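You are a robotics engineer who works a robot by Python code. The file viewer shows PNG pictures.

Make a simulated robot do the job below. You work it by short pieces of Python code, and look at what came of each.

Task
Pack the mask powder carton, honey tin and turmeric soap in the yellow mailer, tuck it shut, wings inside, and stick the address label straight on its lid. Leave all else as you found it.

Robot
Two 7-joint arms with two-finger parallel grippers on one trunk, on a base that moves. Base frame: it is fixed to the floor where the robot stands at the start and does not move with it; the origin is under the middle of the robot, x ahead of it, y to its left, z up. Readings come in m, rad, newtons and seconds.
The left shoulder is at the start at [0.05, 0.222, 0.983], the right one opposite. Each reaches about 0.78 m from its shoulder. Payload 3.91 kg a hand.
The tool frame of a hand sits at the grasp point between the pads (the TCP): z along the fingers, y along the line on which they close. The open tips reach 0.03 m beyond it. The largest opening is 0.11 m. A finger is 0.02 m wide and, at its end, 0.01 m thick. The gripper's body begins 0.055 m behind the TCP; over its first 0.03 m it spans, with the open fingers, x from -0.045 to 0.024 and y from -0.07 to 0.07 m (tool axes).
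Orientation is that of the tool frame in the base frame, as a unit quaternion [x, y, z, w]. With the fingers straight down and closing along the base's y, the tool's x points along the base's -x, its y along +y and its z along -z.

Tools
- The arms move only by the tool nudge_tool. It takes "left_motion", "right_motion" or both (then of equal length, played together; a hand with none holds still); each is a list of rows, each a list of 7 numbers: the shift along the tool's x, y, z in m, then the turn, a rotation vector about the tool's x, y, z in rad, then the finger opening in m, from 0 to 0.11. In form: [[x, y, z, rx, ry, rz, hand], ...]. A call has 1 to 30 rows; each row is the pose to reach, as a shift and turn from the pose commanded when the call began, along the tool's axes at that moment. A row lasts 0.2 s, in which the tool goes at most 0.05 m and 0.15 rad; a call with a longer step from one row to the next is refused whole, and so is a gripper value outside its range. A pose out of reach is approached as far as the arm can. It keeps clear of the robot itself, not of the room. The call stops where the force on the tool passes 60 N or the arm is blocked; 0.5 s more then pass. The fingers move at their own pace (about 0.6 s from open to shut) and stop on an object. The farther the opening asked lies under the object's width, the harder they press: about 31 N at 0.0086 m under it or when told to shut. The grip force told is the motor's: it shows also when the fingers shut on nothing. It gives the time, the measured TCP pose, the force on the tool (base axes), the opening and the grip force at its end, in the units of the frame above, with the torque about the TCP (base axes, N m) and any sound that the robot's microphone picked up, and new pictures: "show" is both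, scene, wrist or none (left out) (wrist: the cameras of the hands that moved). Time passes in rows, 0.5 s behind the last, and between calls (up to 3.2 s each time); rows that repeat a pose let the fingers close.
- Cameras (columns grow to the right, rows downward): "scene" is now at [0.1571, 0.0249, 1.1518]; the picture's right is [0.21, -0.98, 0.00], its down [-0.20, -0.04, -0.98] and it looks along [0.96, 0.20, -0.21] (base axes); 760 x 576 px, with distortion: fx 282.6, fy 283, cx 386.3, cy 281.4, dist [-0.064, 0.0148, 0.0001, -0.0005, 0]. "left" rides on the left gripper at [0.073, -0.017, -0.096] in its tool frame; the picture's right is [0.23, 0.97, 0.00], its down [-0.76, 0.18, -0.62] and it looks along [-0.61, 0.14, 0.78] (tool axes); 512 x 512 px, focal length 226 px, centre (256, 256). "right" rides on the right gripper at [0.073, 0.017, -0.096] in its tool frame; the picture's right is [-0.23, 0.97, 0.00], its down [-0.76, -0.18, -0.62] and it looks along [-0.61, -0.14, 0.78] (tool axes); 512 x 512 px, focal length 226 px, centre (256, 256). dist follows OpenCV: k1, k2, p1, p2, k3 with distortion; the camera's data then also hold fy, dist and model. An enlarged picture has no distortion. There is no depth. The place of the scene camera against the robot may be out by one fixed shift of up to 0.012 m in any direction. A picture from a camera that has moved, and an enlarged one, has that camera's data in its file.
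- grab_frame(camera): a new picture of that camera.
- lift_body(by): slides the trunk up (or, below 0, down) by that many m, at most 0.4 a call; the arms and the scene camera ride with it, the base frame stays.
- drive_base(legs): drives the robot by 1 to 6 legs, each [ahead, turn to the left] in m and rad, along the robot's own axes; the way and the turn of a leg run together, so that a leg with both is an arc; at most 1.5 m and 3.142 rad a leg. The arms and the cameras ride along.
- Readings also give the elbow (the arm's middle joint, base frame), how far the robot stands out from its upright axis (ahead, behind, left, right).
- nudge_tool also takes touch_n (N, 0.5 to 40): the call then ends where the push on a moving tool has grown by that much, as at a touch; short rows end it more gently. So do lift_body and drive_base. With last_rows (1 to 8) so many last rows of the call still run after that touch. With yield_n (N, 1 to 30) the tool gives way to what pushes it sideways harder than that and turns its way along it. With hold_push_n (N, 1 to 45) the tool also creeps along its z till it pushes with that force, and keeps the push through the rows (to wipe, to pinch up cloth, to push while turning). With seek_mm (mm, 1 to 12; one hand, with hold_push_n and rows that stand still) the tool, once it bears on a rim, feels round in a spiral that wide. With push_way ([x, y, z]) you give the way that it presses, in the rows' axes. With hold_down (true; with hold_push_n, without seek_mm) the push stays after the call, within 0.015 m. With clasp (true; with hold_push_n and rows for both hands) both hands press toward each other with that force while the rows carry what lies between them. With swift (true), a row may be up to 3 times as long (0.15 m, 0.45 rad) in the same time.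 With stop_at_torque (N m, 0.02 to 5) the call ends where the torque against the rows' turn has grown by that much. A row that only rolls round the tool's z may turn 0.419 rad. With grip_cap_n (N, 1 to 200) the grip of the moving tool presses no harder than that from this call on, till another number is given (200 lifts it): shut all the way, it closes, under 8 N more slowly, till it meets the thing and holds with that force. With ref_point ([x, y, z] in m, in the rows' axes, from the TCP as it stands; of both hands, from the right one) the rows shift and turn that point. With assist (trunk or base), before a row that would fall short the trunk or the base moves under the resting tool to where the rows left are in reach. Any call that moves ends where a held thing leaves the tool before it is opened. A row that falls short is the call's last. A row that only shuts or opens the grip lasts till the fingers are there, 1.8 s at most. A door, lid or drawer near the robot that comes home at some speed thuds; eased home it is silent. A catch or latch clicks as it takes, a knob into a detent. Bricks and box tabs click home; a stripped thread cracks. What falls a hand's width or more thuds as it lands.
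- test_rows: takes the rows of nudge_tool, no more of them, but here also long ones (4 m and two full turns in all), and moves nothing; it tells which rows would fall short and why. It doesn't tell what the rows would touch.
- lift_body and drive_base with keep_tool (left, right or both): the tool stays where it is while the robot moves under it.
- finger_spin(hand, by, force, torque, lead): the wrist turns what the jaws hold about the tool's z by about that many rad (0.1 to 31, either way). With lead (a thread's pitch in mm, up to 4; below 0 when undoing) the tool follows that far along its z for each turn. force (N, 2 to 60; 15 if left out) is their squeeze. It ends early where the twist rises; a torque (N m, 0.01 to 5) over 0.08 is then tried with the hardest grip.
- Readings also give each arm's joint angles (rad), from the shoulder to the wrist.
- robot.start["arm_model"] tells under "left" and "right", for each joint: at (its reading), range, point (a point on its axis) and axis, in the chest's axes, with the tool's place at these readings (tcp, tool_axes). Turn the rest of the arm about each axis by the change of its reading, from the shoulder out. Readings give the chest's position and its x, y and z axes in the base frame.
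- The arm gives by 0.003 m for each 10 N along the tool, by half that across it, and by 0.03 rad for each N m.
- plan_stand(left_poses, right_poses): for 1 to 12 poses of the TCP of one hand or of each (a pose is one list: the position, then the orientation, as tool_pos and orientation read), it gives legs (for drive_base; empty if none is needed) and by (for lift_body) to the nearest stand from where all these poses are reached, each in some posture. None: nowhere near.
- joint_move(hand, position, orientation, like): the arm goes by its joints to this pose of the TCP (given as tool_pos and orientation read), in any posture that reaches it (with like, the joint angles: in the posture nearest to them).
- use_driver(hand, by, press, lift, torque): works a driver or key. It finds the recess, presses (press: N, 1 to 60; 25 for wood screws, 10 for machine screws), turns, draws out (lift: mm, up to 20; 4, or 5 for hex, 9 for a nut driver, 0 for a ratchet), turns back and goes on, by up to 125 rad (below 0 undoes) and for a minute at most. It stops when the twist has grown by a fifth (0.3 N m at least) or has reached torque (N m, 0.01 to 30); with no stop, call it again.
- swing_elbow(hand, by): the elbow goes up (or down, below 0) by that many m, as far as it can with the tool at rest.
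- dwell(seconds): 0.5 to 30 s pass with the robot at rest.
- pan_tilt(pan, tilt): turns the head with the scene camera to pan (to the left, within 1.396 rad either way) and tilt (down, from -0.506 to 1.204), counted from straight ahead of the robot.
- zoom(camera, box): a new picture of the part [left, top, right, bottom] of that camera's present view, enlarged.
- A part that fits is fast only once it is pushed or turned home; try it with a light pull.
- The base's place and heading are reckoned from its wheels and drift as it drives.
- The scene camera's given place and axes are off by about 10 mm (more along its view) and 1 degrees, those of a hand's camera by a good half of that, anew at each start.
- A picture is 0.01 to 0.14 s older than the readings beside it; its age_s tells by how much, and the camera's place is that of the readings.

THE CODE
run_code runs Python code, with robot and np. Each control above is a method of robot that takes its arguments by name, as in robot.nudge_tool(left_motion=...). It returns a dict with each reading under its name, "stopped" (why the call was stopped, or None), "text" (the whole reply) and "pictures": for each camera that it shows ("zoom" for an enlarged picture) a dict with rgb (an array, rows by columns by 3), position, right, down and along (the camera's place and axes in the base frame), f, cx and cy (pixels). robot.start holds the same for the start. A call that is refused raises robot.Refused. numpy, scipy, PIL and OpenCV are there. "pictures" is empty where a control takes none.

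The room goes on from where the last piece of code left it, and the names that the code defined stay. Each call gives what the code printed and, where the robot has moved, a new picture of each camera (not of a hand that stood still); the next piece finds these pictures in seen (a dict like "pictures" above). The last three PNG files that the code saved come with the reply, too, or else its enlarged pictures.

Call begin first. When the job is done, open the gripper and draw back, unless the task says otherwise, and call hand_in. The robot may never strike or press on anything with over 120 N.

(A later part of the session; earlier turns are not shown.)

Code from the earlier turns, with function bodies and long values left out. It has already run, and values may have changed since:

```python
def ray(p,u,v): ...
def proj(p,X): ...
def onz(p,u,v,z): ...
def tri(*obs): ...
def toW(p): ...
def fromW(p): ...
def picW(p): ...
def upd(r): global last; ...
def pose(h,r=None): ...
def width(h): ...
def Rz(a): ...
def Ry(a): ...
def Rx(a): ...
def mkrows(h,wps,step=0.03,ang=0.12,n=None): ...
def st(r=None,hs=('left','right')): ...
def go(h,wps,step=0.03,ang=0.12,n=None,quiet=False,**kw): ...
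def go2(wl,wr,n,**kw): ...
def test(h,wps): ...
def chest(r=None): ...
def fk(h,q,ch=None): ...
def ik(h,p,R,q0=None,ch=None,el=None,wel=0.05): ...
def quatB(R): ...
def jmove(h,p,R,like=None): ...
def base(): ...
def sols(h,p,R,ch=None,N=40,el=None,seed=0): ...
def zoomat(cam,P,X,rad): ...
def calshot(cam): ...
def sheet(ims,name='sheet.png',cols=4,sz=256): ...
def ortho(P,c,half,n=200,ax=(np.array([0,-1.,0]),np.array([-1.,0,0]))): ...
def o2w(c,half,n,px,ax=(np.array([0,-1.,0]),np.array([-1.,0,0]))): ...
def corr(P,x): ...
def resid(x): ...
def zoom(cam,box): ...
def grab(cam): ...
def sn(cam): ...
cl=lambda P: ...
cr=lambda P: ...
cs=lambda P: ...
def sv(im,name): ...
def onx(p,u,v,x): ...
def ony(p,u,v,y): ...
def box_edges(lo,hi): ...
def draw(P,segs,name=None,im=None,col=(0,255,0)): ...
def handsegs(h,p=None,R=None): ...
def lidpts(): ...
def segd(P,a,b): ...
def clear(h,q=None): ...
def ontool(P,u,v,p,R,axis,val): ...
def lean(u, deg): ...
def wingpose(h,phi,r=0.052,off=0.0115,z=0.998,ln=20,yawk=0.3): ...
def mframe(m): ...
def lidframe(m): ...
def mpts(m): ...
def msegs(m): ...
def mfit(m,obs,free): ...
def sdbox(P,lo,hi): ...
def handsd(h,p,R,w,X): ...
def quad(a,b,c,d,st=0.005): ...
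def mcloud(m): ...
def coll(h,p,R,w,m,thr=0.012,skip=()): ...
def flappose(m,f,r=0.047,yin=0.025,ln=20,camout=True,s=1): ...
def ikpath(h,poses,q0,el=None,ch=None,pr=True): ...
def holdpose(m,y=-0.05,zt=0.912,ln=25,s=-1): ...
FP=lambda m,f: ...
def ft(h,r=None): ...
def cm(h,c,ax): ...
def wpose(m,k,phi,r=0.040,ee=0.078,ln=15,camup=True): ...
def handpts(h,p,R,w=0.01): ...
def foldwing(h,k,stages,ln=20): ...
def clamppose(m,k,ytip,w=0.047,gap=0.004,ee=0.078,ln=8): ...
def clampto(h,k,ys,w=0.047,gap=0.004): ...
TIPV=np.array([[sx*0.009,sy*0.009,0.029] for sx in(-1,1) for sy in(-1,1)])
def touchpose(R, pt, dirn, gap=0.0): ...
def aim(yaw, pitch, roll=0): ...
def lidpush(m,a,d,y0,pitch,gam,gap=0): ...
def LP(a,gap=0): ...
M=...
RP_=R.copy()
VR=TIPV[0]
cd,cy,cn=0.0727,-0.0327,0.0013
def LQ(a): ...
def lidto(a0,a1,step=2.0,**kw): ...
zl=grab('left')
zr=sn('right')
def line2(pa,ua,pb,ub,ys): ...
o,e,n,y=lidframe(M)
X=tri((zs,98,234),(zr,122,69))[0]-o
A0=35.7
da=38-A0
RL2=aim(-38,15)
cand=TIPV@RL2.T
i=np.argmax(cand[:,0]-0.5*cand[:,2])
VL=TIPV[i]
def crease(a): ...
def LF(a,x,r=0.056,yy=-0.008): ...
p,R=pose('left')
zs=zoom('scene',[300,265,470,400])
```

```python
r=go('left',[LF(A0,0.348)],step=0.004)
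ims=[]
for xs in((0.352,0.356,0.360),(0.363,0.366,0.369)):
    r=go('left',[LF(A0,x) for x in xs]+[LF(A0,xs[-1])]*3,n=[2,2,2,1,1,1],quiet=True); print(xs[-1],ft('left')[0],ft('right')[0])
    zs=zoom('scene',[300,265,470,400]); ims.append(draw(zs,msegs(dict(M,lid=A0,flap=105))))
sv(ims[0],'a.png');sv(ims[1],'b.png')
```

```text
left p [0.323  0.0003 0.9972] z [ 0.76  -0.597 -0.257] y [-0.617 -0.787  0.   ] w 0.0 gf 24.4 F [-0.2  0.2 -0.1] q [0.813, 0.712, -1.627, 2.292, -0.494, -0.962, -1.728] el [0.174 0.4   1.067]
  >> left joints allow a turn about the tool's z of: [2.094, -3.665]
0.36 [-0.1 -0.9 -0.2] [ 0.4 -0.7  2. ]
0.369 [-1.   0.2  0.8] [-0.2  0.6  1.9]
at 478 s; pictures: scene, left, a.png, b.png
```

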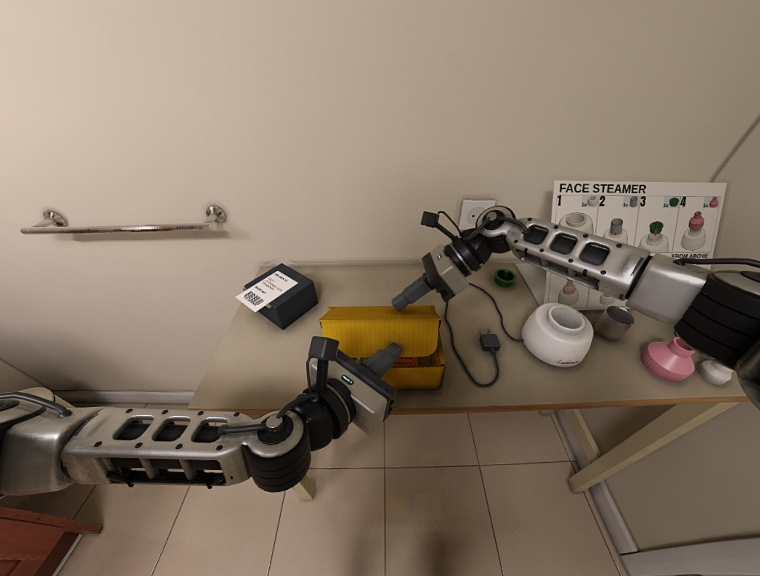

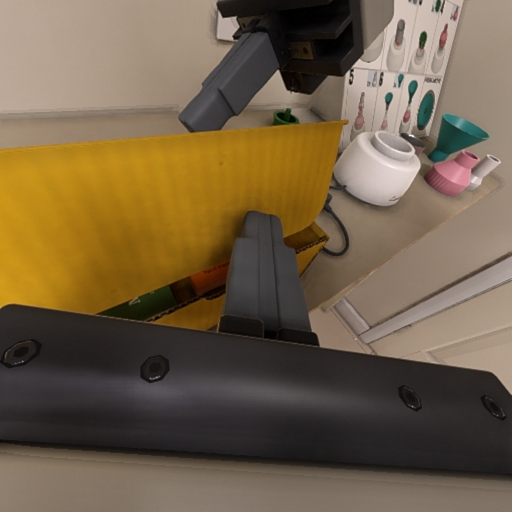

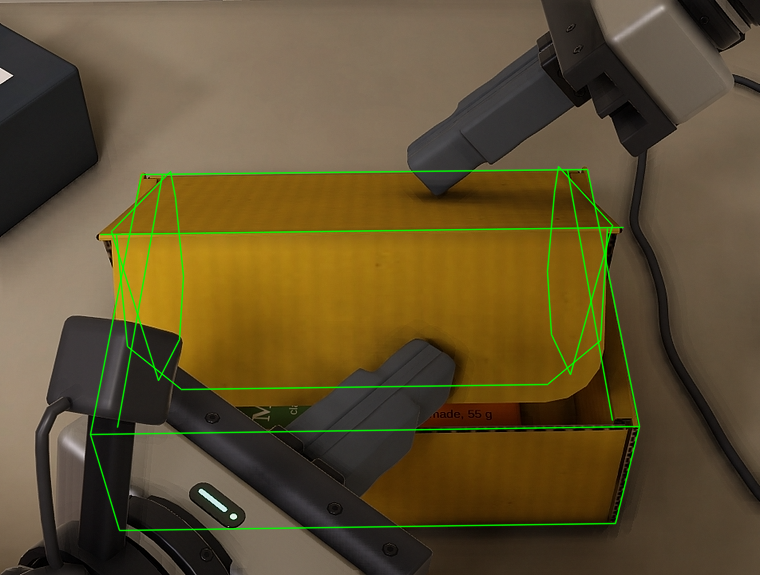

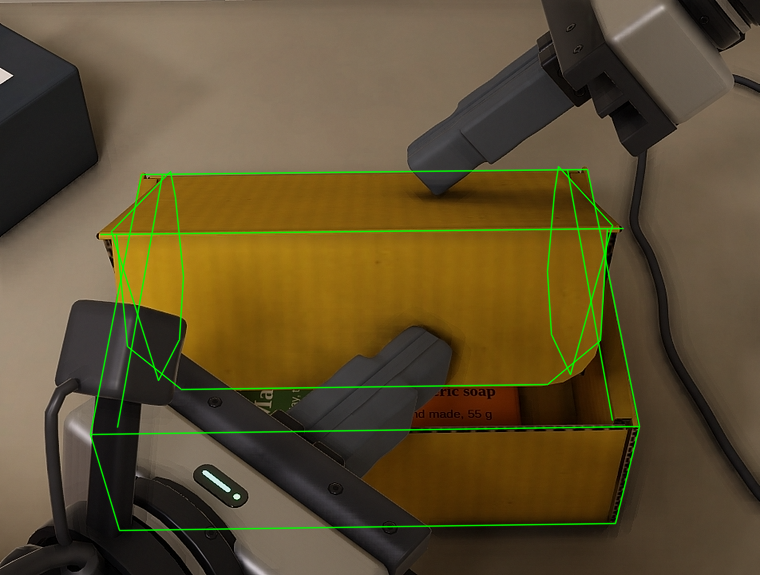

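```python
ims=[]
for a0,a1 in((A0,30),(30,25)):
    As=list(np.linspace(a0,a1,7)[1:])+[a1]*3
    xf=lambda a: 0.369 if a>28 else 0.369-0.002*(28-a)/3
    r=go2([LF(a,xf(a)) for a in As],[LQ(a+da) for a in As],n=[1]*len(As))
    zs=zoom('scene',[300,265,470,400]); ims.append(draw(zs,msegs(dict(M,lid=a1,flap=106))))
    if ft('right')[0][2]>8: break
for i,im in enumerate(ims): sv(im,'abc'[i]+'.png')
sv(zoom('left',[180,150,380,350])['rgb'],'c.png')
```

```text
left p [0.3437 0.0021 0.9717] z [ 0.76  -0.594 -0.264] y [-0.616 -0.788 -0.   ] w 0.0 gf 24.3 F [-3.4 -0.3  1.6] q [0.794, 0.7, -1.616, 2.169, -0.534, -0.864, -1.674] el [0.174 0.399 1.061]
right p [ 0.458  -0.0382  0.9964] z [-0.166  0.765 -0.622] y [ 0.964 -0.006 -0.265] w 0.0002 gf 0.0 F [ 1.  -0.5  0.7] q [1.265, 0.518, -1.449, 1.222, -0.929, 1.119, -1.007] el [ 0.257 -0.355  1.152]
  >> left joints allow a turn about the tool's z of: [2.094, -4.014] | right joints allow a turn about the tool's z of: [4.538, -2.094]
left p [ 0.3429 -0.0007  0.956 ] z [ 0.76  -0.594 -0.265] y [-0.616 -0.788  0.   ] w 0.0 gf 23.8 F [-1.9 -0.8  0.2] q [0.761, 0.688, -1.62, 2.136, -0.581, -0.85, -1.651] el [0.171 0.397 1.058]
right p [ 0.4533 -0.038   0.9924] z [-0.168  0.765 -0.622] y [ 0.964 -0.005 -0.267] w 0.0002 gf 0.3 F [0.3 0.6 1.8] q [1.255, 0.525, -1.45, 1.236, -0.932, 1.108, -1.011] el [ 0.255 -0.355  1.151]
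  >> left joints allow a turn about the tool's z of: [2.094, -4.014] | right joints allow a turn about the tool's z of: [4.538, -2.094]
at 482 s; pictures: scene, right, left, a.png, b.png, c.png
```

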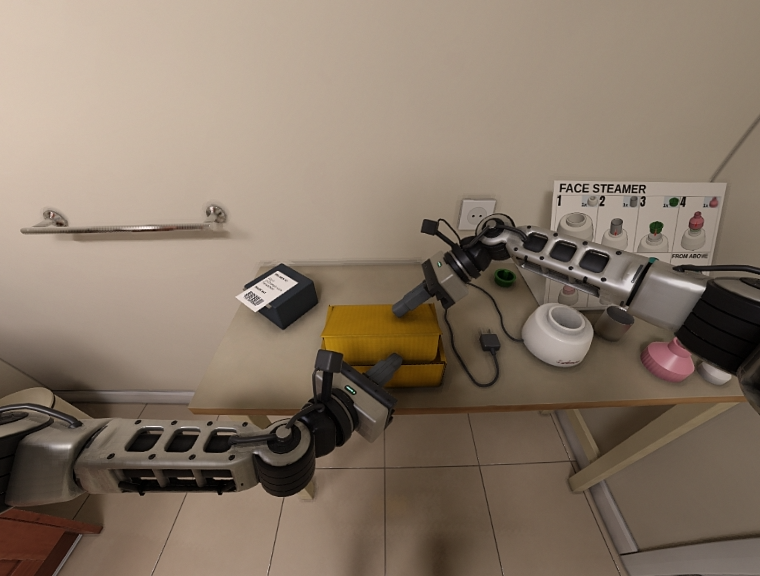

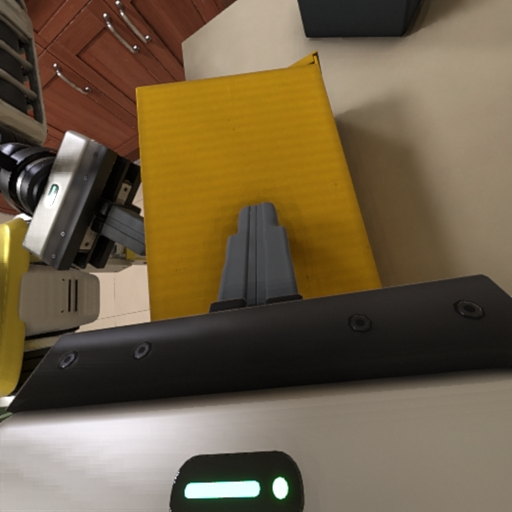

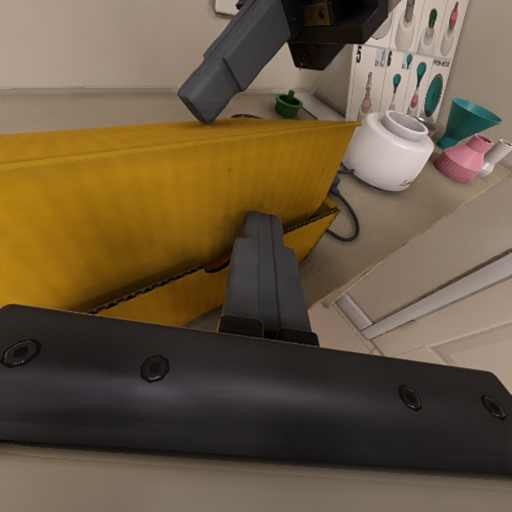

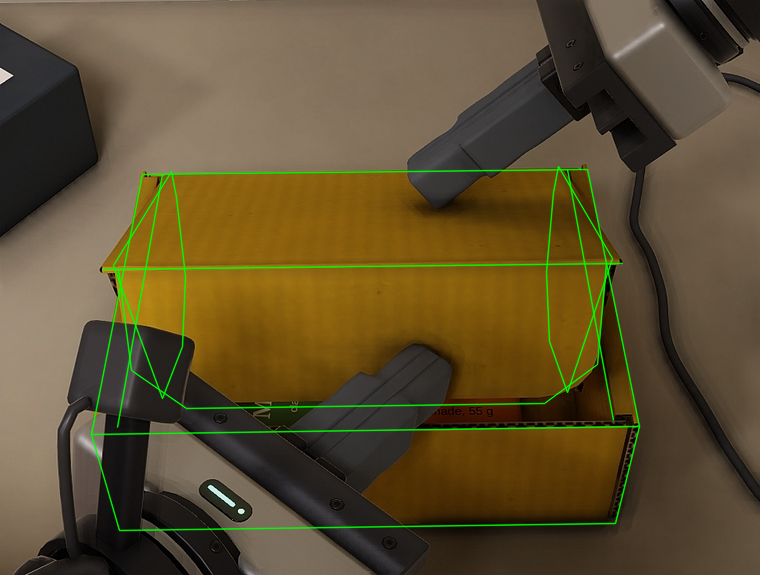

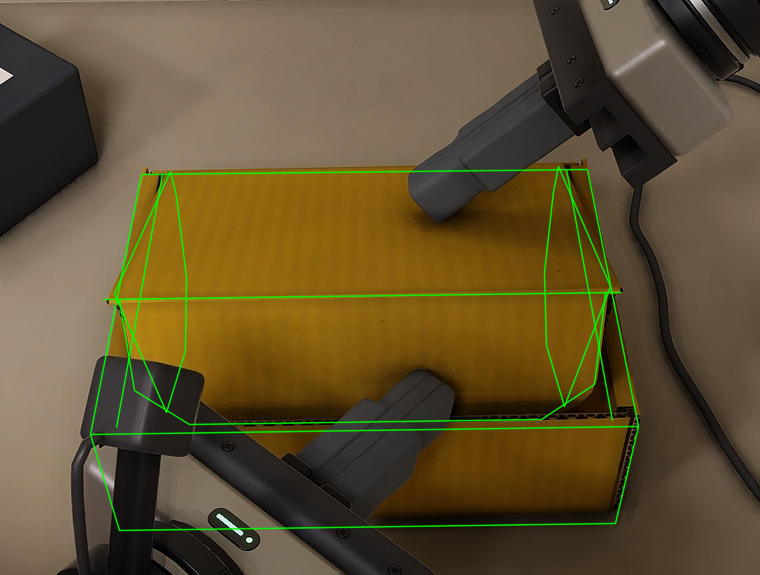

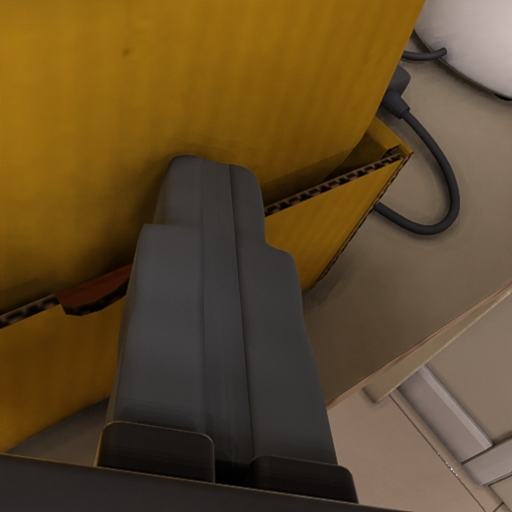

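```python
zr=sn('right')
M=mfit(dict(M,lid=25),[(zs,dict(FRt=(636,417),BLt=(146,170),BRt=(585,161),lidL=(107,301),lidR=(623,291))),(zr,dict(lidL=(136,88),BLt=(316,52))),(sn('left'),dict(FRt=(341,210),lidR=(360,123)))],['x','y','yaw','lid'])
p,R=pose('right'); o,e,n,y=lidframe(M); v=p+R@VR-o; cd,cy,cn=v@e,v@y,v@n; RP_=R.copy(); print(cd,cy,cn)
a0=M['lid']; lidto(a0,a0-4,step=0.7)
zs=zoom('scene',[300,265,470,400]); draw(zs,msegs(dict(M,lid=a0-4,flap=106)),'a.png')
sv(zoom('left',[180,150,380,350])['rgb'],'c.png')
```

```text
{'x': 0.5073, 'y': 0.0106, 'yaw': 0.5311, 'lid': 23.8279, 'wL': 100, 'wR': 100, 'flap': 88} rms 1.69
0.07707863597929253 -0.03145835358365648 -0.0021991043678456492
19.827908432872253 [2.1 0.7 7.2] [-2.   0.  -2.3]
at 483 s; pictures: scene, a.png, c.png
```

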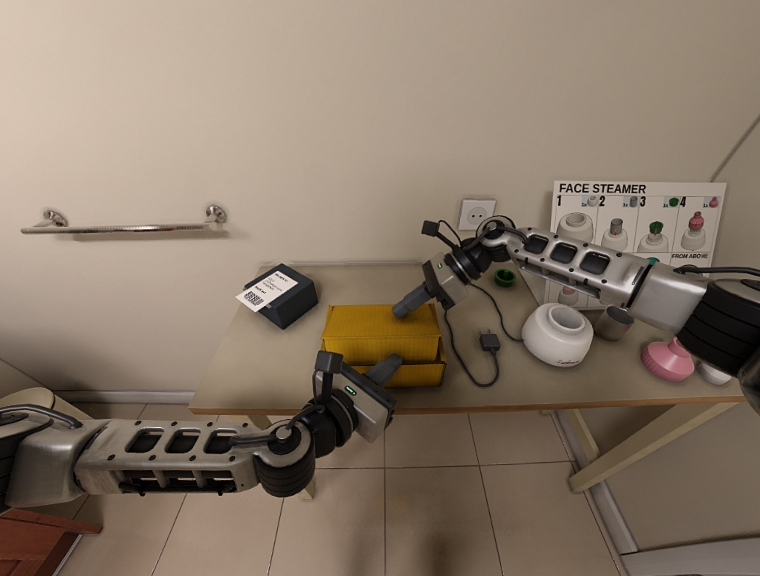

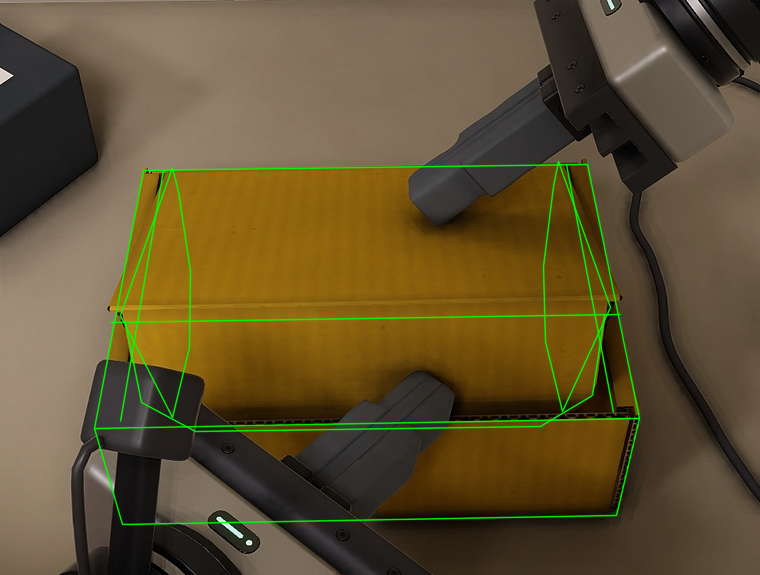

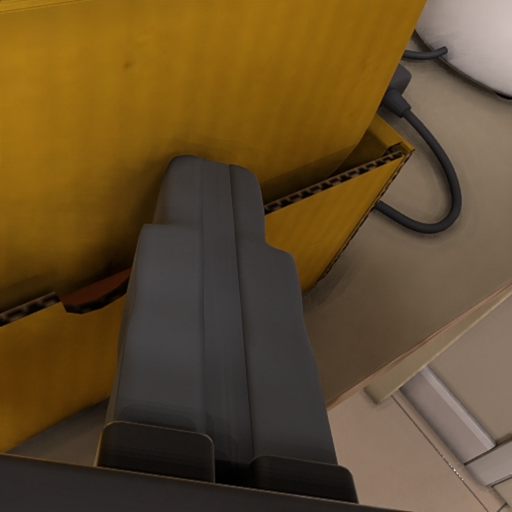

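```python
def br(im,g=0.55): return (255*(im/255.)**g).astype(np.uint8)
za=zoom('scene',[385,335,455,388]); sv(br(za['rgb']),'a.png')
zb=zoom('left',[70,220,240,350]); sv(br(zb['rgb']),'b.png')
zc=zoom('left',[270,170,356,256]); sv(br(zc['rgb']),'c.png')
```

```text
at 483 s; pictures: a.png, b.png, c.png
```

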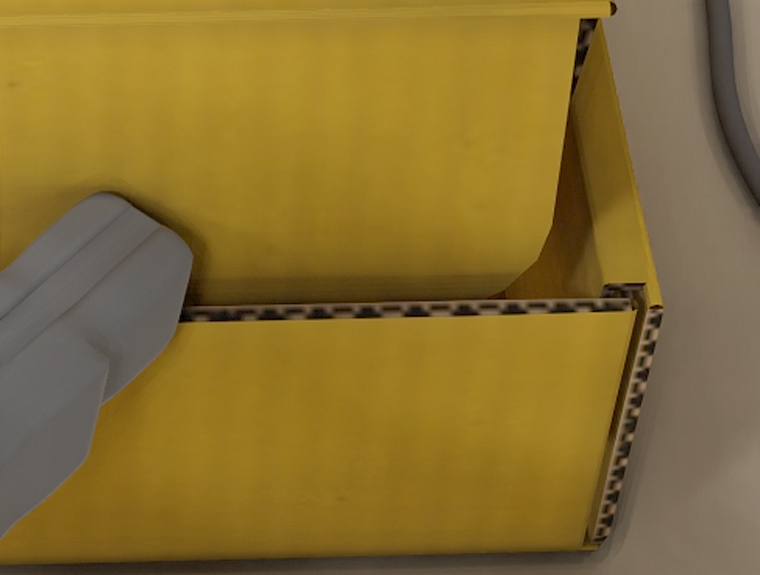

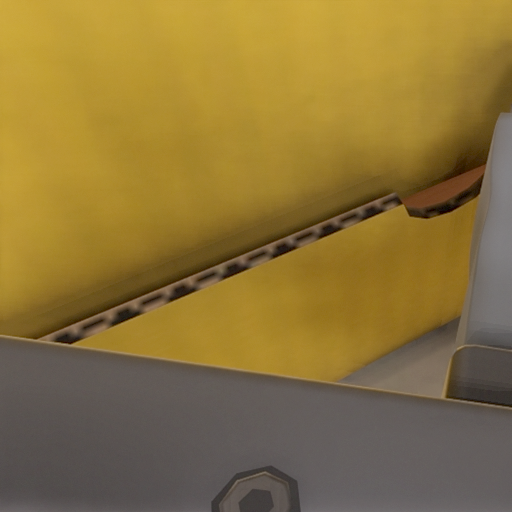

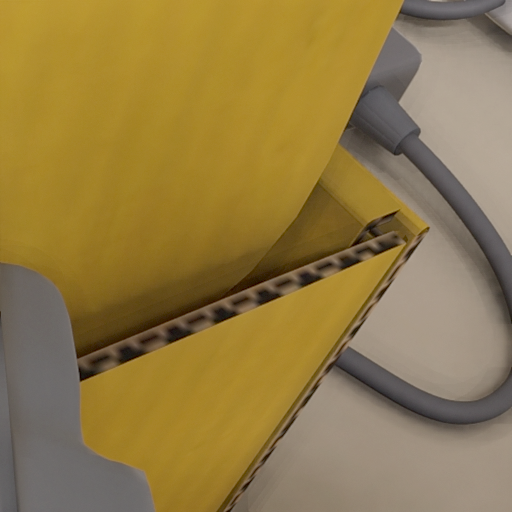

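```python
p,R=pose('left')
r=go('left',[(p+[-0.008,0,0],R)],step=0.001); print(ft('right'))
za=zoom('scene',[385,335,455,388]); sv(br(za['rgb']),'a.png')
r=go('left',[(p+[-0.03,0,0.005],R)],step=0.004); print(ft('right'))
zs=zoom('scene',[300,265,470,400]); sv(br(zs['rgb'],0.7),'b.png')
```

```text
left p [ 0.3352 -0.0001  0.9569] z [ 0.76  -0.596 -0.259] y [-0.618 -0.786 -0.005] w 0.0 gf 24.3 F [ 0.1 -0.3  0.6] q [0.744, 0.689, -1.625, 2.152, -0.607, -0.866, -1.655] el [0.168 0.398 1.054]
  >> left joints allow a turn about the tool's z of: [2.094, -4.014]
(array([0.5, 0.2, 2.3]), array([ 0.  , -0.04,  0.02]))
left p [ 0.3104 -0.002   0.9624] z [ 0.76  -0.596 -0.259] y [-0.618 -0.786 -0.005] w 0.0 gf 24.0 F [-0.2 -0.5  0.5] q [0.73, 0.696, -1.662, 2.227, -0.632, -0.941, -1.674] el [0.163 0.399 1.048]
  >> left joints allow a turn about the tool's z of: [2.094, -3.84]
(array([-0.2, -0.8,  1.1]), array([ 0.02, -0.02,  0.02]))
at 487 s; pictures: scene, right, left, a.png, b.png
```

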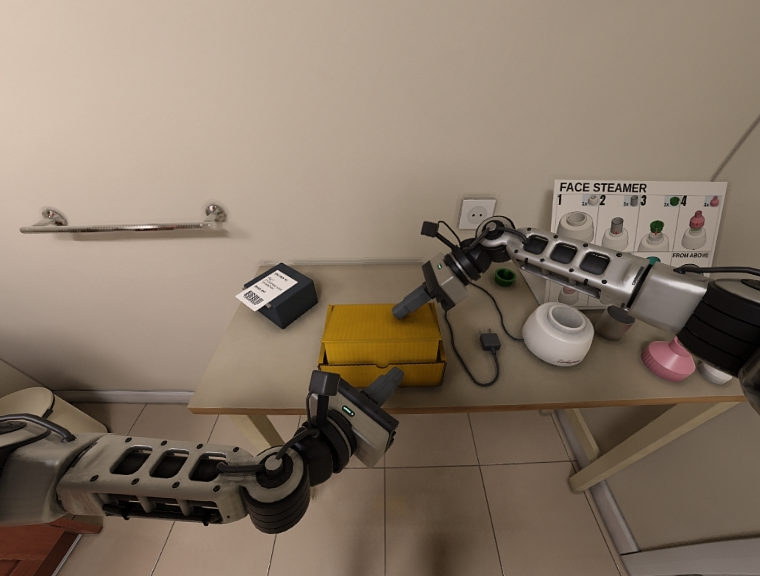

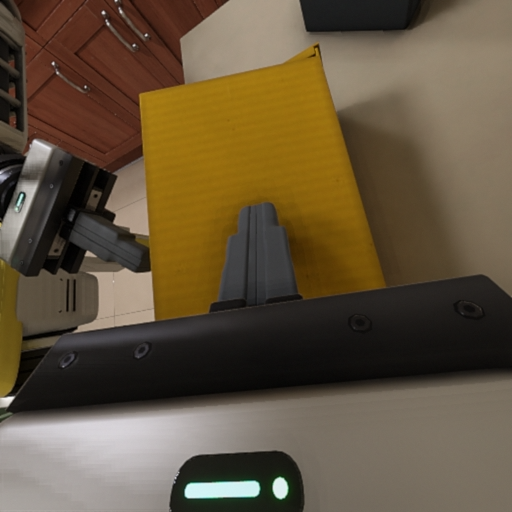

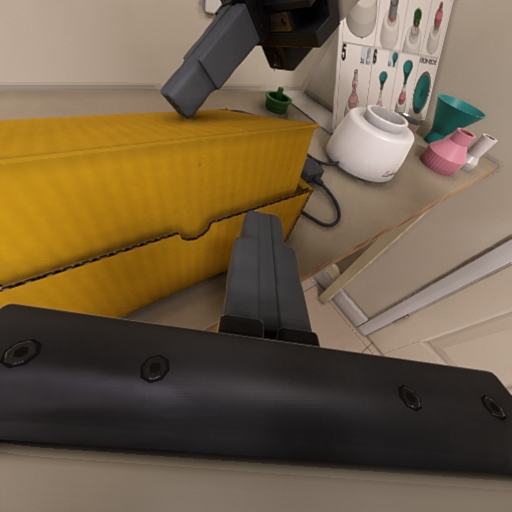

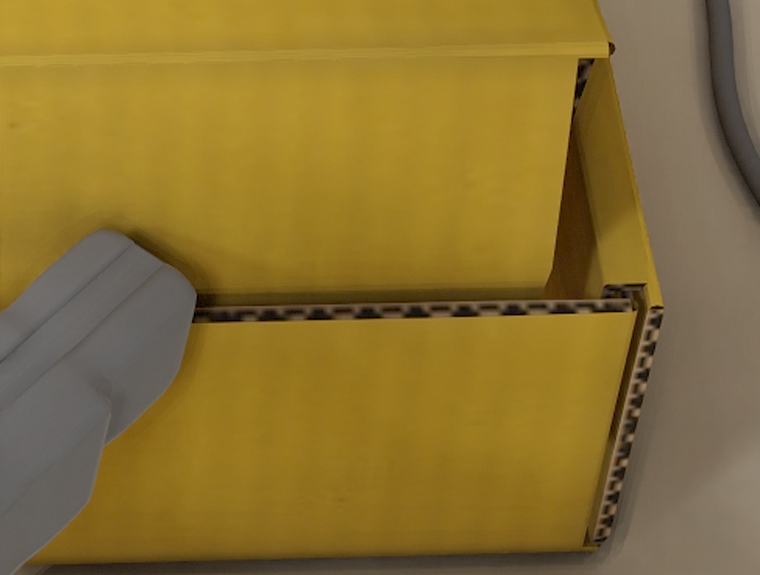

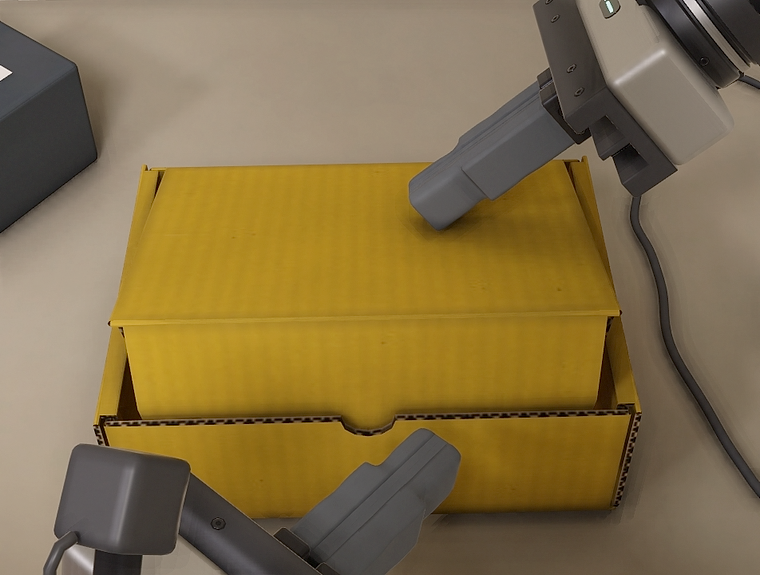

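```python
r=go('left',[(p+[-0.035,0.02,-0.02],R)],step=0.01,quiet=True)
a=19.8
for a1 in(14,8,3):
    r=lidto(a,a1,step=1.0,touch_n=10); st(r,('right',)); a=a1
    if r['stopped']: break
zs=zoom('scene',[300,265,470,400]); sv(br(zs['rgb'],0.7),'b.png')
```

```text
14 [ 0.5 -0.7  2. ] [ 0.2 -0.1  0.2]
right p [ 0.4489 -0.0394  0.9809] z [-0.166  0.765 -0.622] y [ 0.964 -0.006 -0.265] w 0.0002 gf 0.0 F [ 0.5 -0.7  2. ] q [1.236, 0.534, -1.454, 1.25, -0.941, 1.091, -1.018] el [ 0.256 -0.355  1.146]
  >> right joints allow a turn about the tool's z of: [4.712, -2.094]
8 [0.  0.1 2.2] [-0.8  0.7  0.7]
right p [ 0.4479 -0.0377  0.9724] z [-0.173  0.768 -0.617] y [ 0.962 -0.004 -0.274] w 0.0002 gf 0.2 F [0.  0.1 2.2] q [1.218, 0.525, -1.456, 1.239, -0.941, 1.086, -1.028] el [ 0.253 -0.356  1.139]
  >> right joints allow a turn about the tool's z of: [4.712, -2.094]
3 [0.5 0.5 3.2] [-0.2  0.2  0.3]
right p [ 0.446  -0.0384  0.9649] z [-0.165  0.768 -0.618] y [ 0.965 -0.005 -0.263] w 0.0002 gf 0.1 F [0.5 0.5 3.2] q [1.204, 0.529, -1.456, 1.244, -0.948, 1.072, -1.042] el [ 0.251 -0.358  1.136]
  >> right joints allow a turn about the tool's z of: [4.712, -2.094]
at 494 s; pictures: scene, right, left, b.png
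```

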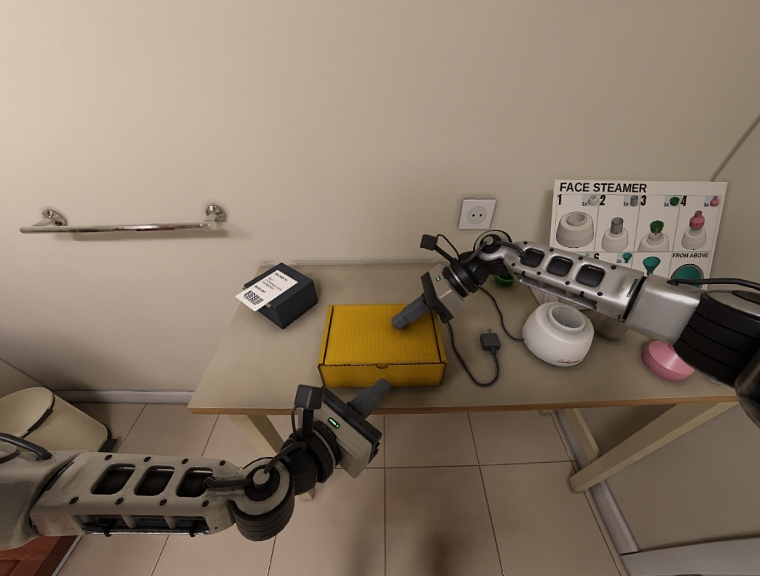

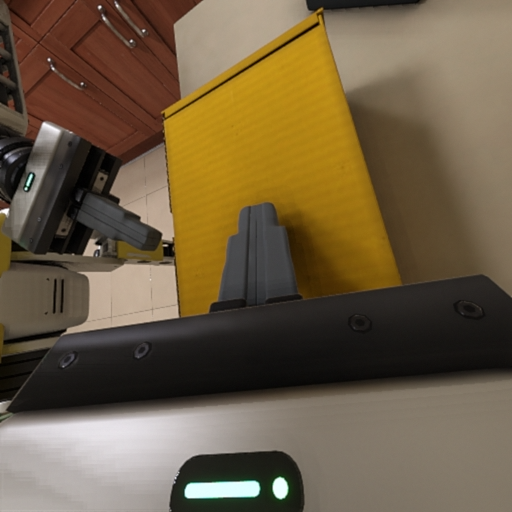

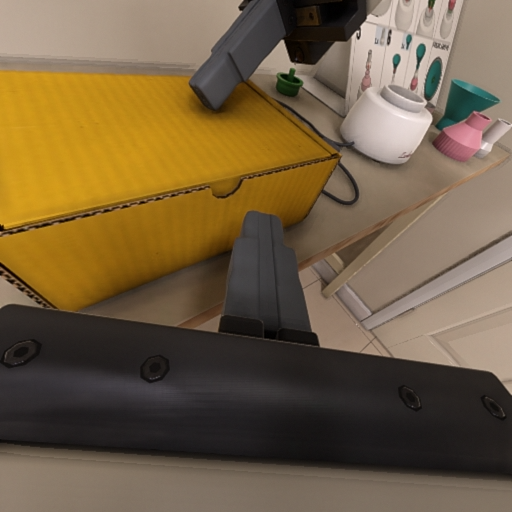

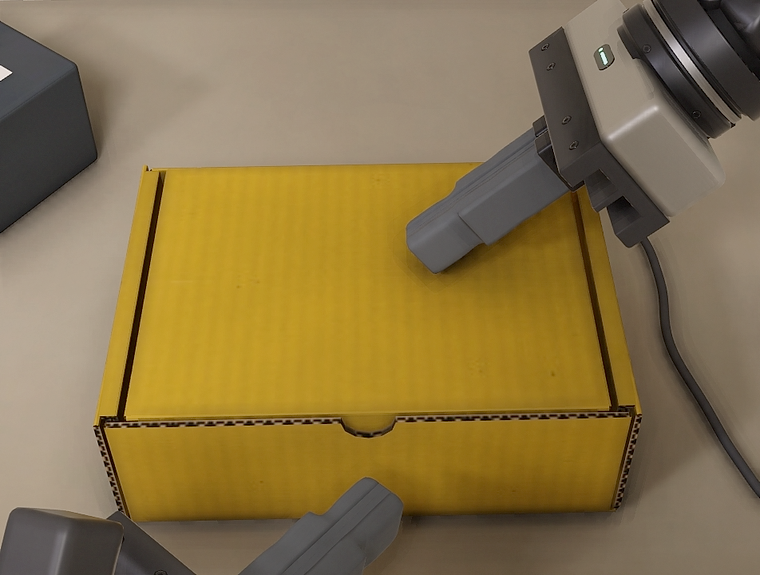

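```python
p,R=pose('right')
r=go('right',[(p+[0,0,-0.005],R)],step=0.0005,touch_n=6); print(r['text'][-300:])
zs=zoom('scene',[300,265,470,400]); sv(br(zs['rgb'],0.7),'a.png')
r=go('right',[(p+[0,0,0.012],R)],step=0.001)
r=go('right',[(p+[0,-0.02,0.06],R)],step=0.005)
r=upd(robot.dwell(seconds=3))
zs=zoom('scene',[300,265,470,400]); sv(br(zs['rgb'],0.7),'b.png')
```

```text
STOPPED: stopped in row 11 (right hand): the force on the tool changed by as much as was asked; the commanded pose now lies on the row's line, as far along as the tool got
right p [ 0.4462 -0.0377  0.9637] z [-0.166  0.772 -0.614] y [ 0.965 -0.002 -0.263] w 0.0002 gf 0.0 F [0.4 0.7 2.5] q [1.197, 0.529, -1.452, 1.239, -0.946, 1.07, -1.051] el [ 0.25  -0.356  1.136]
  >> right joints allow a turn about the tool's z of: [4.712, -1.92] | stopped in row 11 (right hand): the force on the tool changed by as much as was asked; the commanded pose now lies on the row's line, as far along as the tool got
[0.244, -0.205, 1.2301]
chest axes: [[0.9343, 0.3565, 0.0002], [-0.3565, 0.9343, 0.0], [-0.0002, 0.0, 1.0]]
head pan, tilt: [-0.002, 0.7]
stopped in row 11 (right hand): the force on the tool changed by as much as was asked; the commanded pose now lies on the row's line, as far along as the tool got
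right p [ 0.4455 -0.0383  0.9755] z [-0.166  0.767 -0.62 ] y [ 0.965 -0.005 -0.264] w 0.0002 gf 0.2 F [-0.3 -0.4  0.7] q [1.222, 0.541, -1.452, 1.265, -0.951, 1.079, -1.018] el [ 0.252 -0.357  1.144]
  >> right joints allow a turn about the tool's z of: [4.712, -2.094]
right p [ 0.4448 -0.0582  1.0245] z [-0.166  0.767 -0.62 ] y [ 0.965 -0.005 -0.264] w 0.0002 gf 0.1 F [ 0.6 -0.1  0.7] q [1.299, 0.614, -1.419, 1.342, -0.93, 1.145, -0.946] el [ 0.246 -0.376  1.167]
  >> right joints allow a turn about the tool's z of: [4.538, -2.094]
at 505 s; pictures: scene, right, a.png, b.png
```

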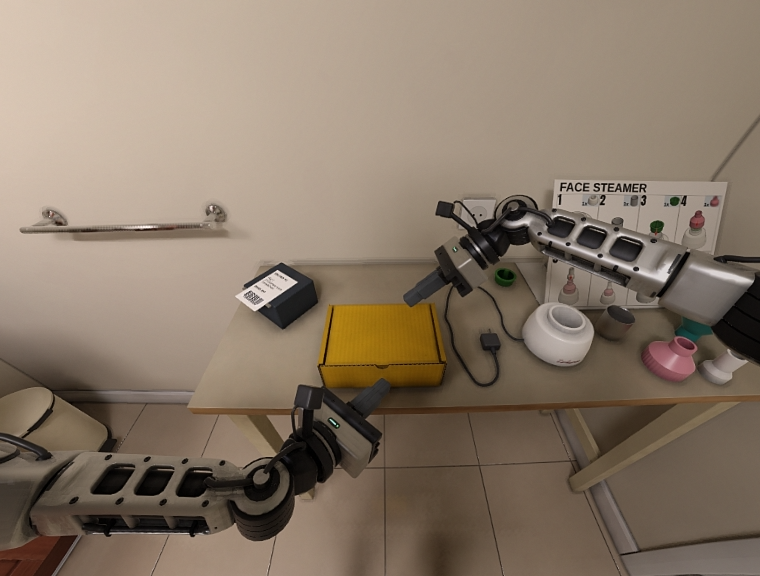

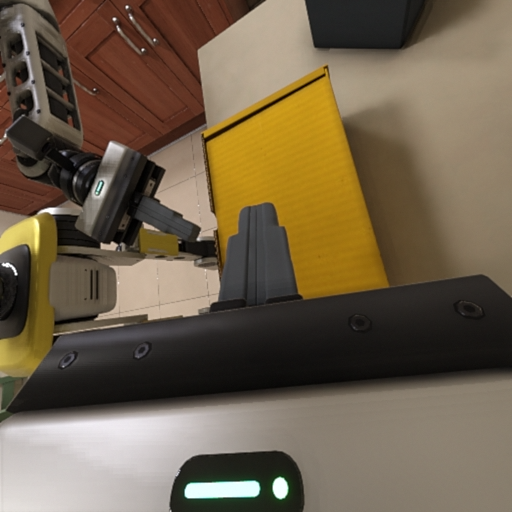

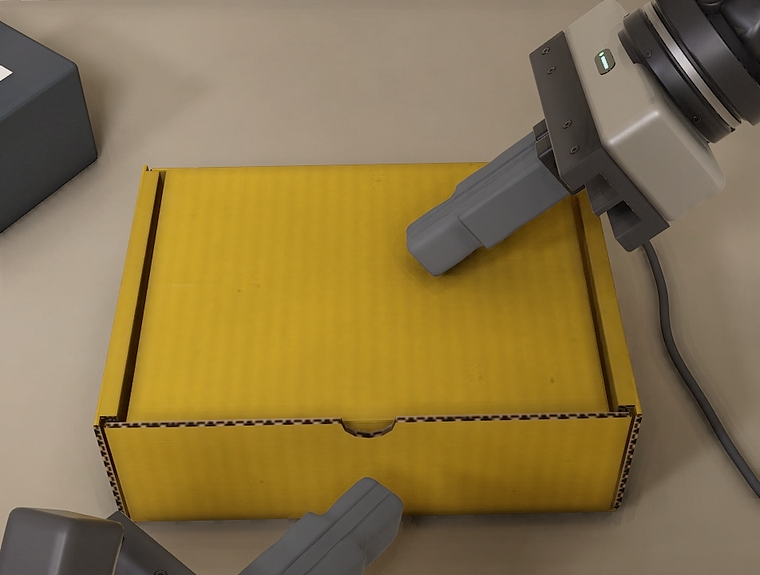

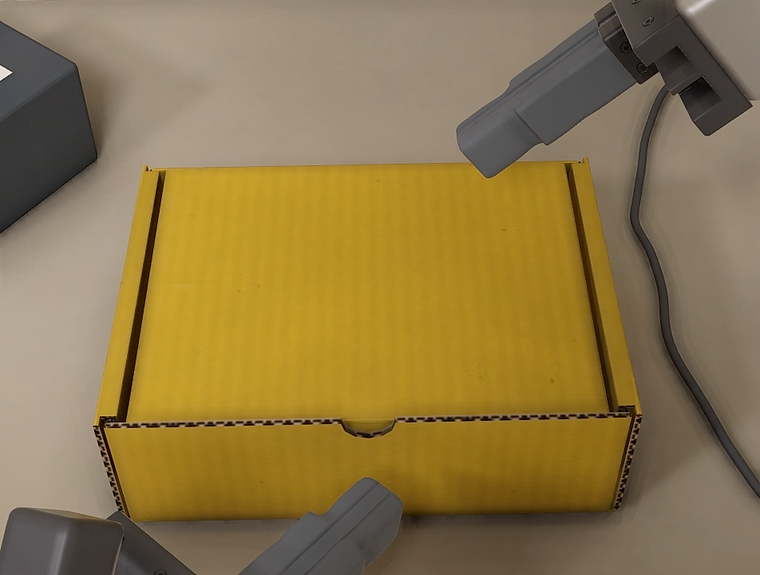

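```python
r=go('right',[((0.42,-0.17,1.10),None)],quiet=True)
r=go('left',[((0.33,0.05,1.04),None),((0.40,0.20,1.10),aim(-38,45),0.11),((0.47,0.30,1.06),aim(-38,60))],step=0.02)
z1=zoom('left',[110,40,400,330])
P1=grab('left')
zs=zoom('scene',[225,250,335,335])
```

```text
left p [0.4304 0.2464 1.082 ] z [ 0.489 -0.383 -0.784] y [-0.612 -0.791  0.004] w 0.1099 gf 0.0 F [ 0.2  0.5 -0.9] q [1.958, 1.23, -2.018, 2.009, 1.576, -0.78, -3.014] el [0.111 0.496 1.264]
  >> left hand out of reach, approached as far as the arm can: row 19 (row 19: joint 7 at its end (1 is at the shoulder); short by 0.016 m and 0.035 rad) | left joints allow a turn about the tool's z of: [0.0, -5.934]
at 511 s; pictures: scene, right, left, 528_zoom.png, 530_zoom.png
```

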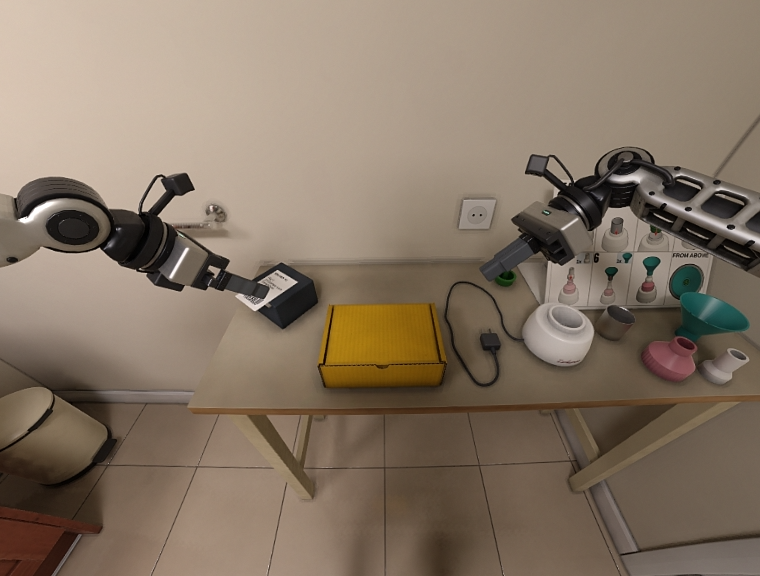

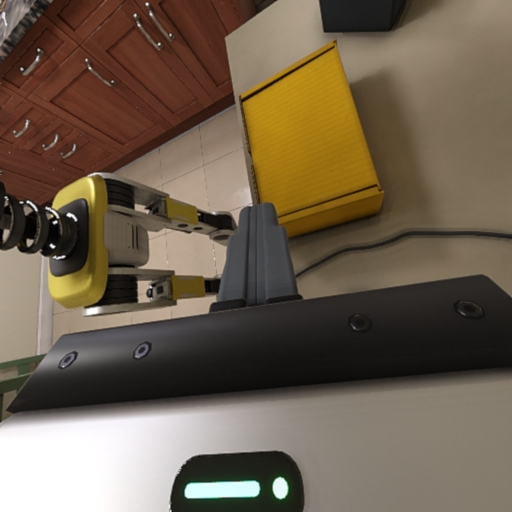

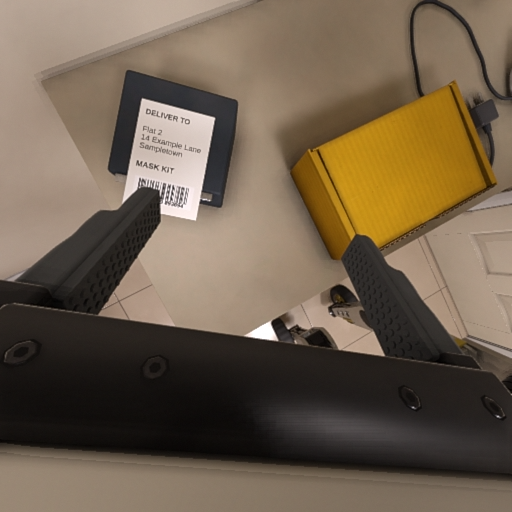

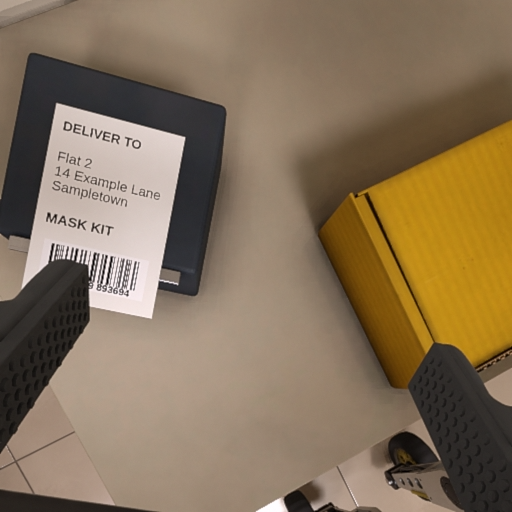

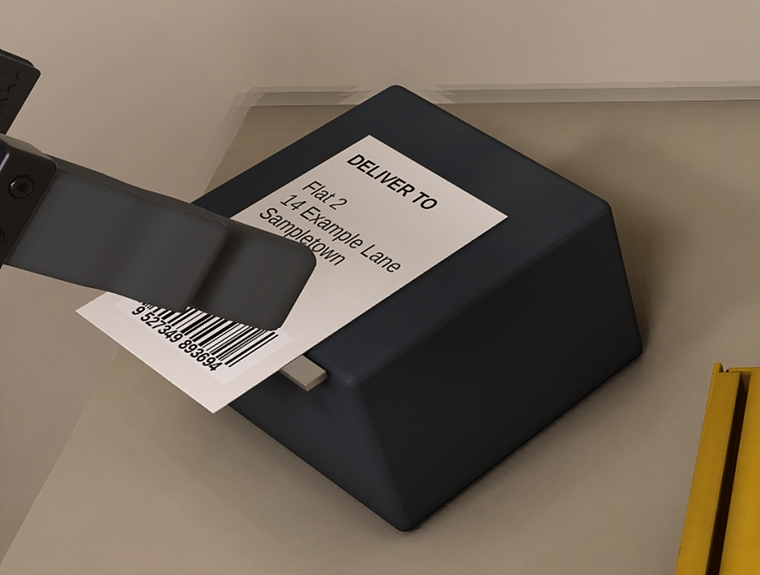

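```python
print(tri((z1,56,103),(zs,370,135)),tri((z1,185,137),(zs,508,215)),tri((z1,152,318),(zs,212,413)))
LZ=0.9372
A=onz(z1,56,103,LZ);B=onz(z1,185,137,LZ);Cc=onz(z1,152,318,LZ);Dd=A+Cc-B
print(A,B,Cc,Dd,np.linalg.norm(A-B),np.linalg.norm(B-Cc))
ld=(B-Cc)/np.linalg.norm(B-Cc); lyaw=np.degrees(np.arctan2(ld[1],ld[0])); print(lyaw,np.degrees(np.arctan2(*(A-B)[[1,0]])))
Le=(Cc+Dd)/2; print(Le,'bar',(onz(z1,179,284,LZ-0.001)-Le)@ld,(onz(z1,180,272,LZ-0.001)-Le)@ld,'body',(tri((z1,197,268),(zs,350,382))[0]-Le)@ld,tri((z1,195,295),(zs,405,532)))
RK=aim(lyaw,0,90); print(RK)
if RK[0,0]>0: RK=aim(lyaw,0,-90)
pk=Le+ld*0.02-0.03*RK[:,2]
print(RK,pk)
o=sols('left',pk,RK,el=np.array([0.1,0.45,1.1]),N=30); print()
RPl=Rz(-90)@Ry(9)@Rz(-lyaw)@RK
o=sols('left',(0.435,0.08,0.955),RPl,el=np.array([0.1,0.45,1.1]),N=30)
```

```text
(array([0.626 , 0.2639, 0.9319]), [0.0019, 0.0019]) (array([0.5783, 0.2025, 0.9343]), [0.0018, 0.0018]) (array([0.4855, 0.2705, 0.9367]), [0.0014, 0.0014])
[0.6202 0.265  0.9372] [0.5751 0.2044 0.9372] [0.4845 0.2716 0.9372] [0.5296 0.3322 0.9372] 0.07551208070016674 0.11278127591684858
-36.56738499234703 53.33197217774538
[0.5071 0.3019 0.9372] bar 0.023816782886915792 0.031196207212250682 body 0.03659697322736757 (array([0.5016, 0.2348, 0.8609]), [0.0015, 0.0015])
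[[-0.5958 -0.      0.8032]
 [-0.8032 -0.     -0.5958]
 [ 0.     -1.      0.    ]]
[[-0.5958 -0.      0.8032]
 [-0.8032 -0.     -0.5958]
 [ 0.     -1.      0.    ]] [0.499  0.3079 0.9372]
[ 0.82  1.04 -1.51  1.28  0.83  0.73  1.97] [0.126 0.47  1.118] 1.03
[ 0.19  0.36  0.22  1.28  1.88 -0.94 -0.02] [0.073 0.33  0.961] 0.76
[ 1.05  1.03 -1.86  1.28  1.06  0.83  1.87] [0.147 0.468 1.141] 0.71
[ 0.95  1.04 -1.71  1.28 -2.18 -0.78 -1.23] [0.138 0.469 1.131] 0.69
[ 0.38  0.93 -0.77  1.28  0.16  0.6   2.36] [0.087 0.453 1.06 ] 0.64
[ 0.78  1.04 -1.43  1.28 -2.36 -0.71 -1.14] [0.122 0.469 1.113] 0.5
[ 0.17  0.62 -0.14  1.28  2.37 -0.71 -0.21] [0.065 0.393 0.993] 0.49
[ 1.3   0.95 -2.29  1.28  1.32  0.98  1.79] [0.177 0.456 1.168] 0.28
[ 0.2   0.72 -0.3   1.28 -0.52  0.64  2.79] [0.067 0.415 1.011] 0.22
[ 1.43  0.09  2.55  1.28 -0.52 -1.81 -1.  ] [0.293 0.261 1.171] 0.02
[ 0.24  0.8  -0.44  1.28  2.84 -0.61 -0.49] [0.072 0.43  1.027] 0.02
[ 0.45  0.96 -0.89  1.28 -2.84 -0.61 -0.87] [0.093 0.458 1.071] 0.02

[ 0.52  0.42 -0.48  1.25  1.98 -1.3   0.05] [0.155 0.335 0.999] 0.7
[ 1.24  0.68 -1.9   1.24  0.15  0.96  2.53] [0.232 0.394 1.146] 0.47
[ 0.74  0.63 -1.01  1.24  2.46 -1.07 -0.14] [0.18  0.384 1.053] 0.4
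[ 1.45  0.58 -2.31  1.24  0.55  1.02  2.3 ] [0.257 0.372 1.186] 0.26
[ 1.55 -0.27  2.55  1.24 -1.16 -1.87 -1.1 ] [0.292 0.154 1.208] 0.02
[ 0.76  0.64 -1.05  1.24 -0.64  1.05  2.98] [0.182 0.386 1.057] 0.02
[ 1.33  0.65 -2.06  1.24 -2.84 -0.97 -0.7 ] [0.241 0.388 1.161] 0.02
[ 1.55 -0.27  2.55  1.24  1.98  1.87  2.05] [0.292 0.153 1.208] 0.02
at 511 s; pictures: none, as the robot has not moved
```

```python
pj=pk-0.07*RK[:,2]+[0,0,0.17]
q,ep,er,pts=ik('left',pj,RK,[0.3,0.6,0.1,1.6,2.0,-0.9,-0.1]); print(q,ep,pts[3])
r=go('left',[((0.43,0.26,1.15),None,0.03)],quiet=True)
r=jmove('left',pj,RK,like=q)
pk=Le+ld*0.018-0.03*RK[:,2]
test('left',[(pk-0.05*RK[:,2],RK),(pk,RK),(pk-0.05*RK[:,2]+[0,0,0.08],RK),((0.435,0.12,1.02),RPl),((0.435,0.08,0.955),RPl)])
r=go('left',[(pk-0.06*RK[:,2]+[0,0,0.04],RK),(pk-0.04*RK[:,2],RK)],step=0.015)
z1=zoom('left',[150,100,380,330])
```

```text
[-0.0398  0.7997  0.2928  1.8051  2.0083 -0.7344  0.5081] 4.649730660961511e-06 [0.014  0.4399 1.0261]
left p [0.4423 0.3492 1.1075] z [ 0.802 -0.597 -0.001] y [-0.     0.001 -1.   ] w 0.0303 gf 0.0 F [-0.5  0.5  0.8] q [-0.178, 1.216, 0.058, 1.806, 2.857, -0.436, -0.096] el [0.005 0.502 1.127]
every row is in reach
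left p [0.4658 0.3329 0.936 ] z [ 0.802 -0.597  0.001] y [ 0.002  0.002 -1.   ] w 0.0303 gf 0.1 F [-0.9 -0.1  0. ] q [0.045, 0.648, -0.021, 1.351, 2.377, -0.764, -0.211] el [0.032 0.403 0.996]
  >> left joints allow a turn about the tool's z of: [2.967, -3.491]
at 519 s; pictures: scene, left, 536_zoom.png
```

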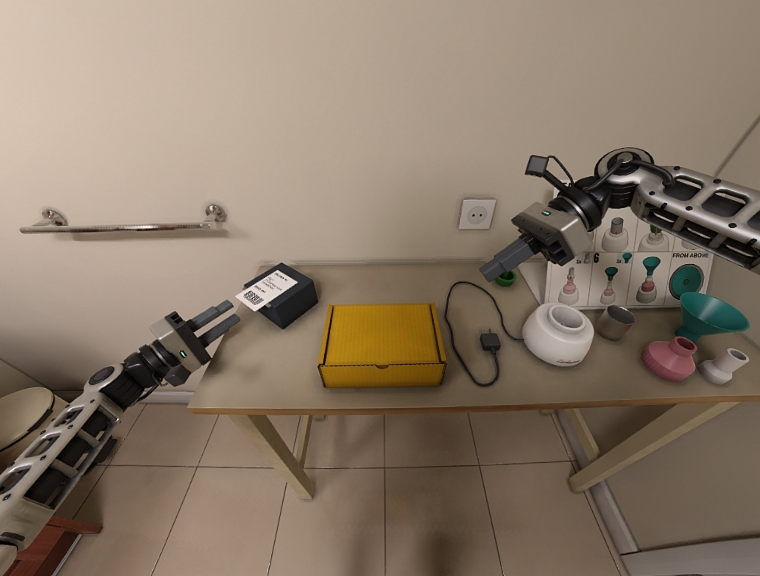

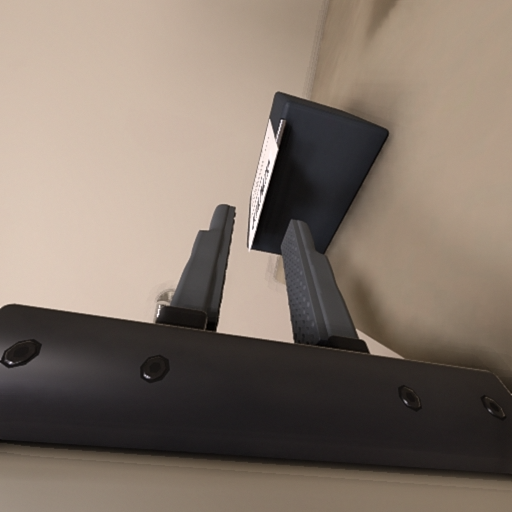

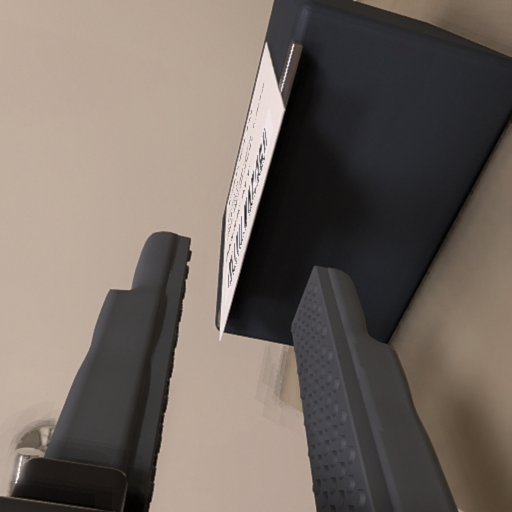

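```python
zs=zoom('scene',[205,250,325,342])
print(tri((z1,285,109),(P1,196,220)),tri((z1,266,41),(P1,215,118)))
for nm,uv,X in(('C',(285,109),Cc),('D',(220,341),Dd),('B',(266,41),B)):
    o_,d_=ray(z1,*uv); t=((X-o_)[:2]@d_[:2])/(d_[:2]@d_[:2]); print(nm,o_+t*d_,X)
```

```text
(array([0.4853, 0.2719, 0.9339]), [0.0002, 0.0002]) (array([0.5758, 0.2036, 0.9347]), [0.0002, 0.0002])
C [0.4849 0.2723 0.934 ] [0.4845 0.2716 0.9372]
D [0.5296 0.3321 0.9339] [0.5296 0.3322 0.9372]
B [0.5748 0.204  0.9347] [0.5751 0.2044 0.9372]
at 519 s; pictures: 538_zoom.png
```

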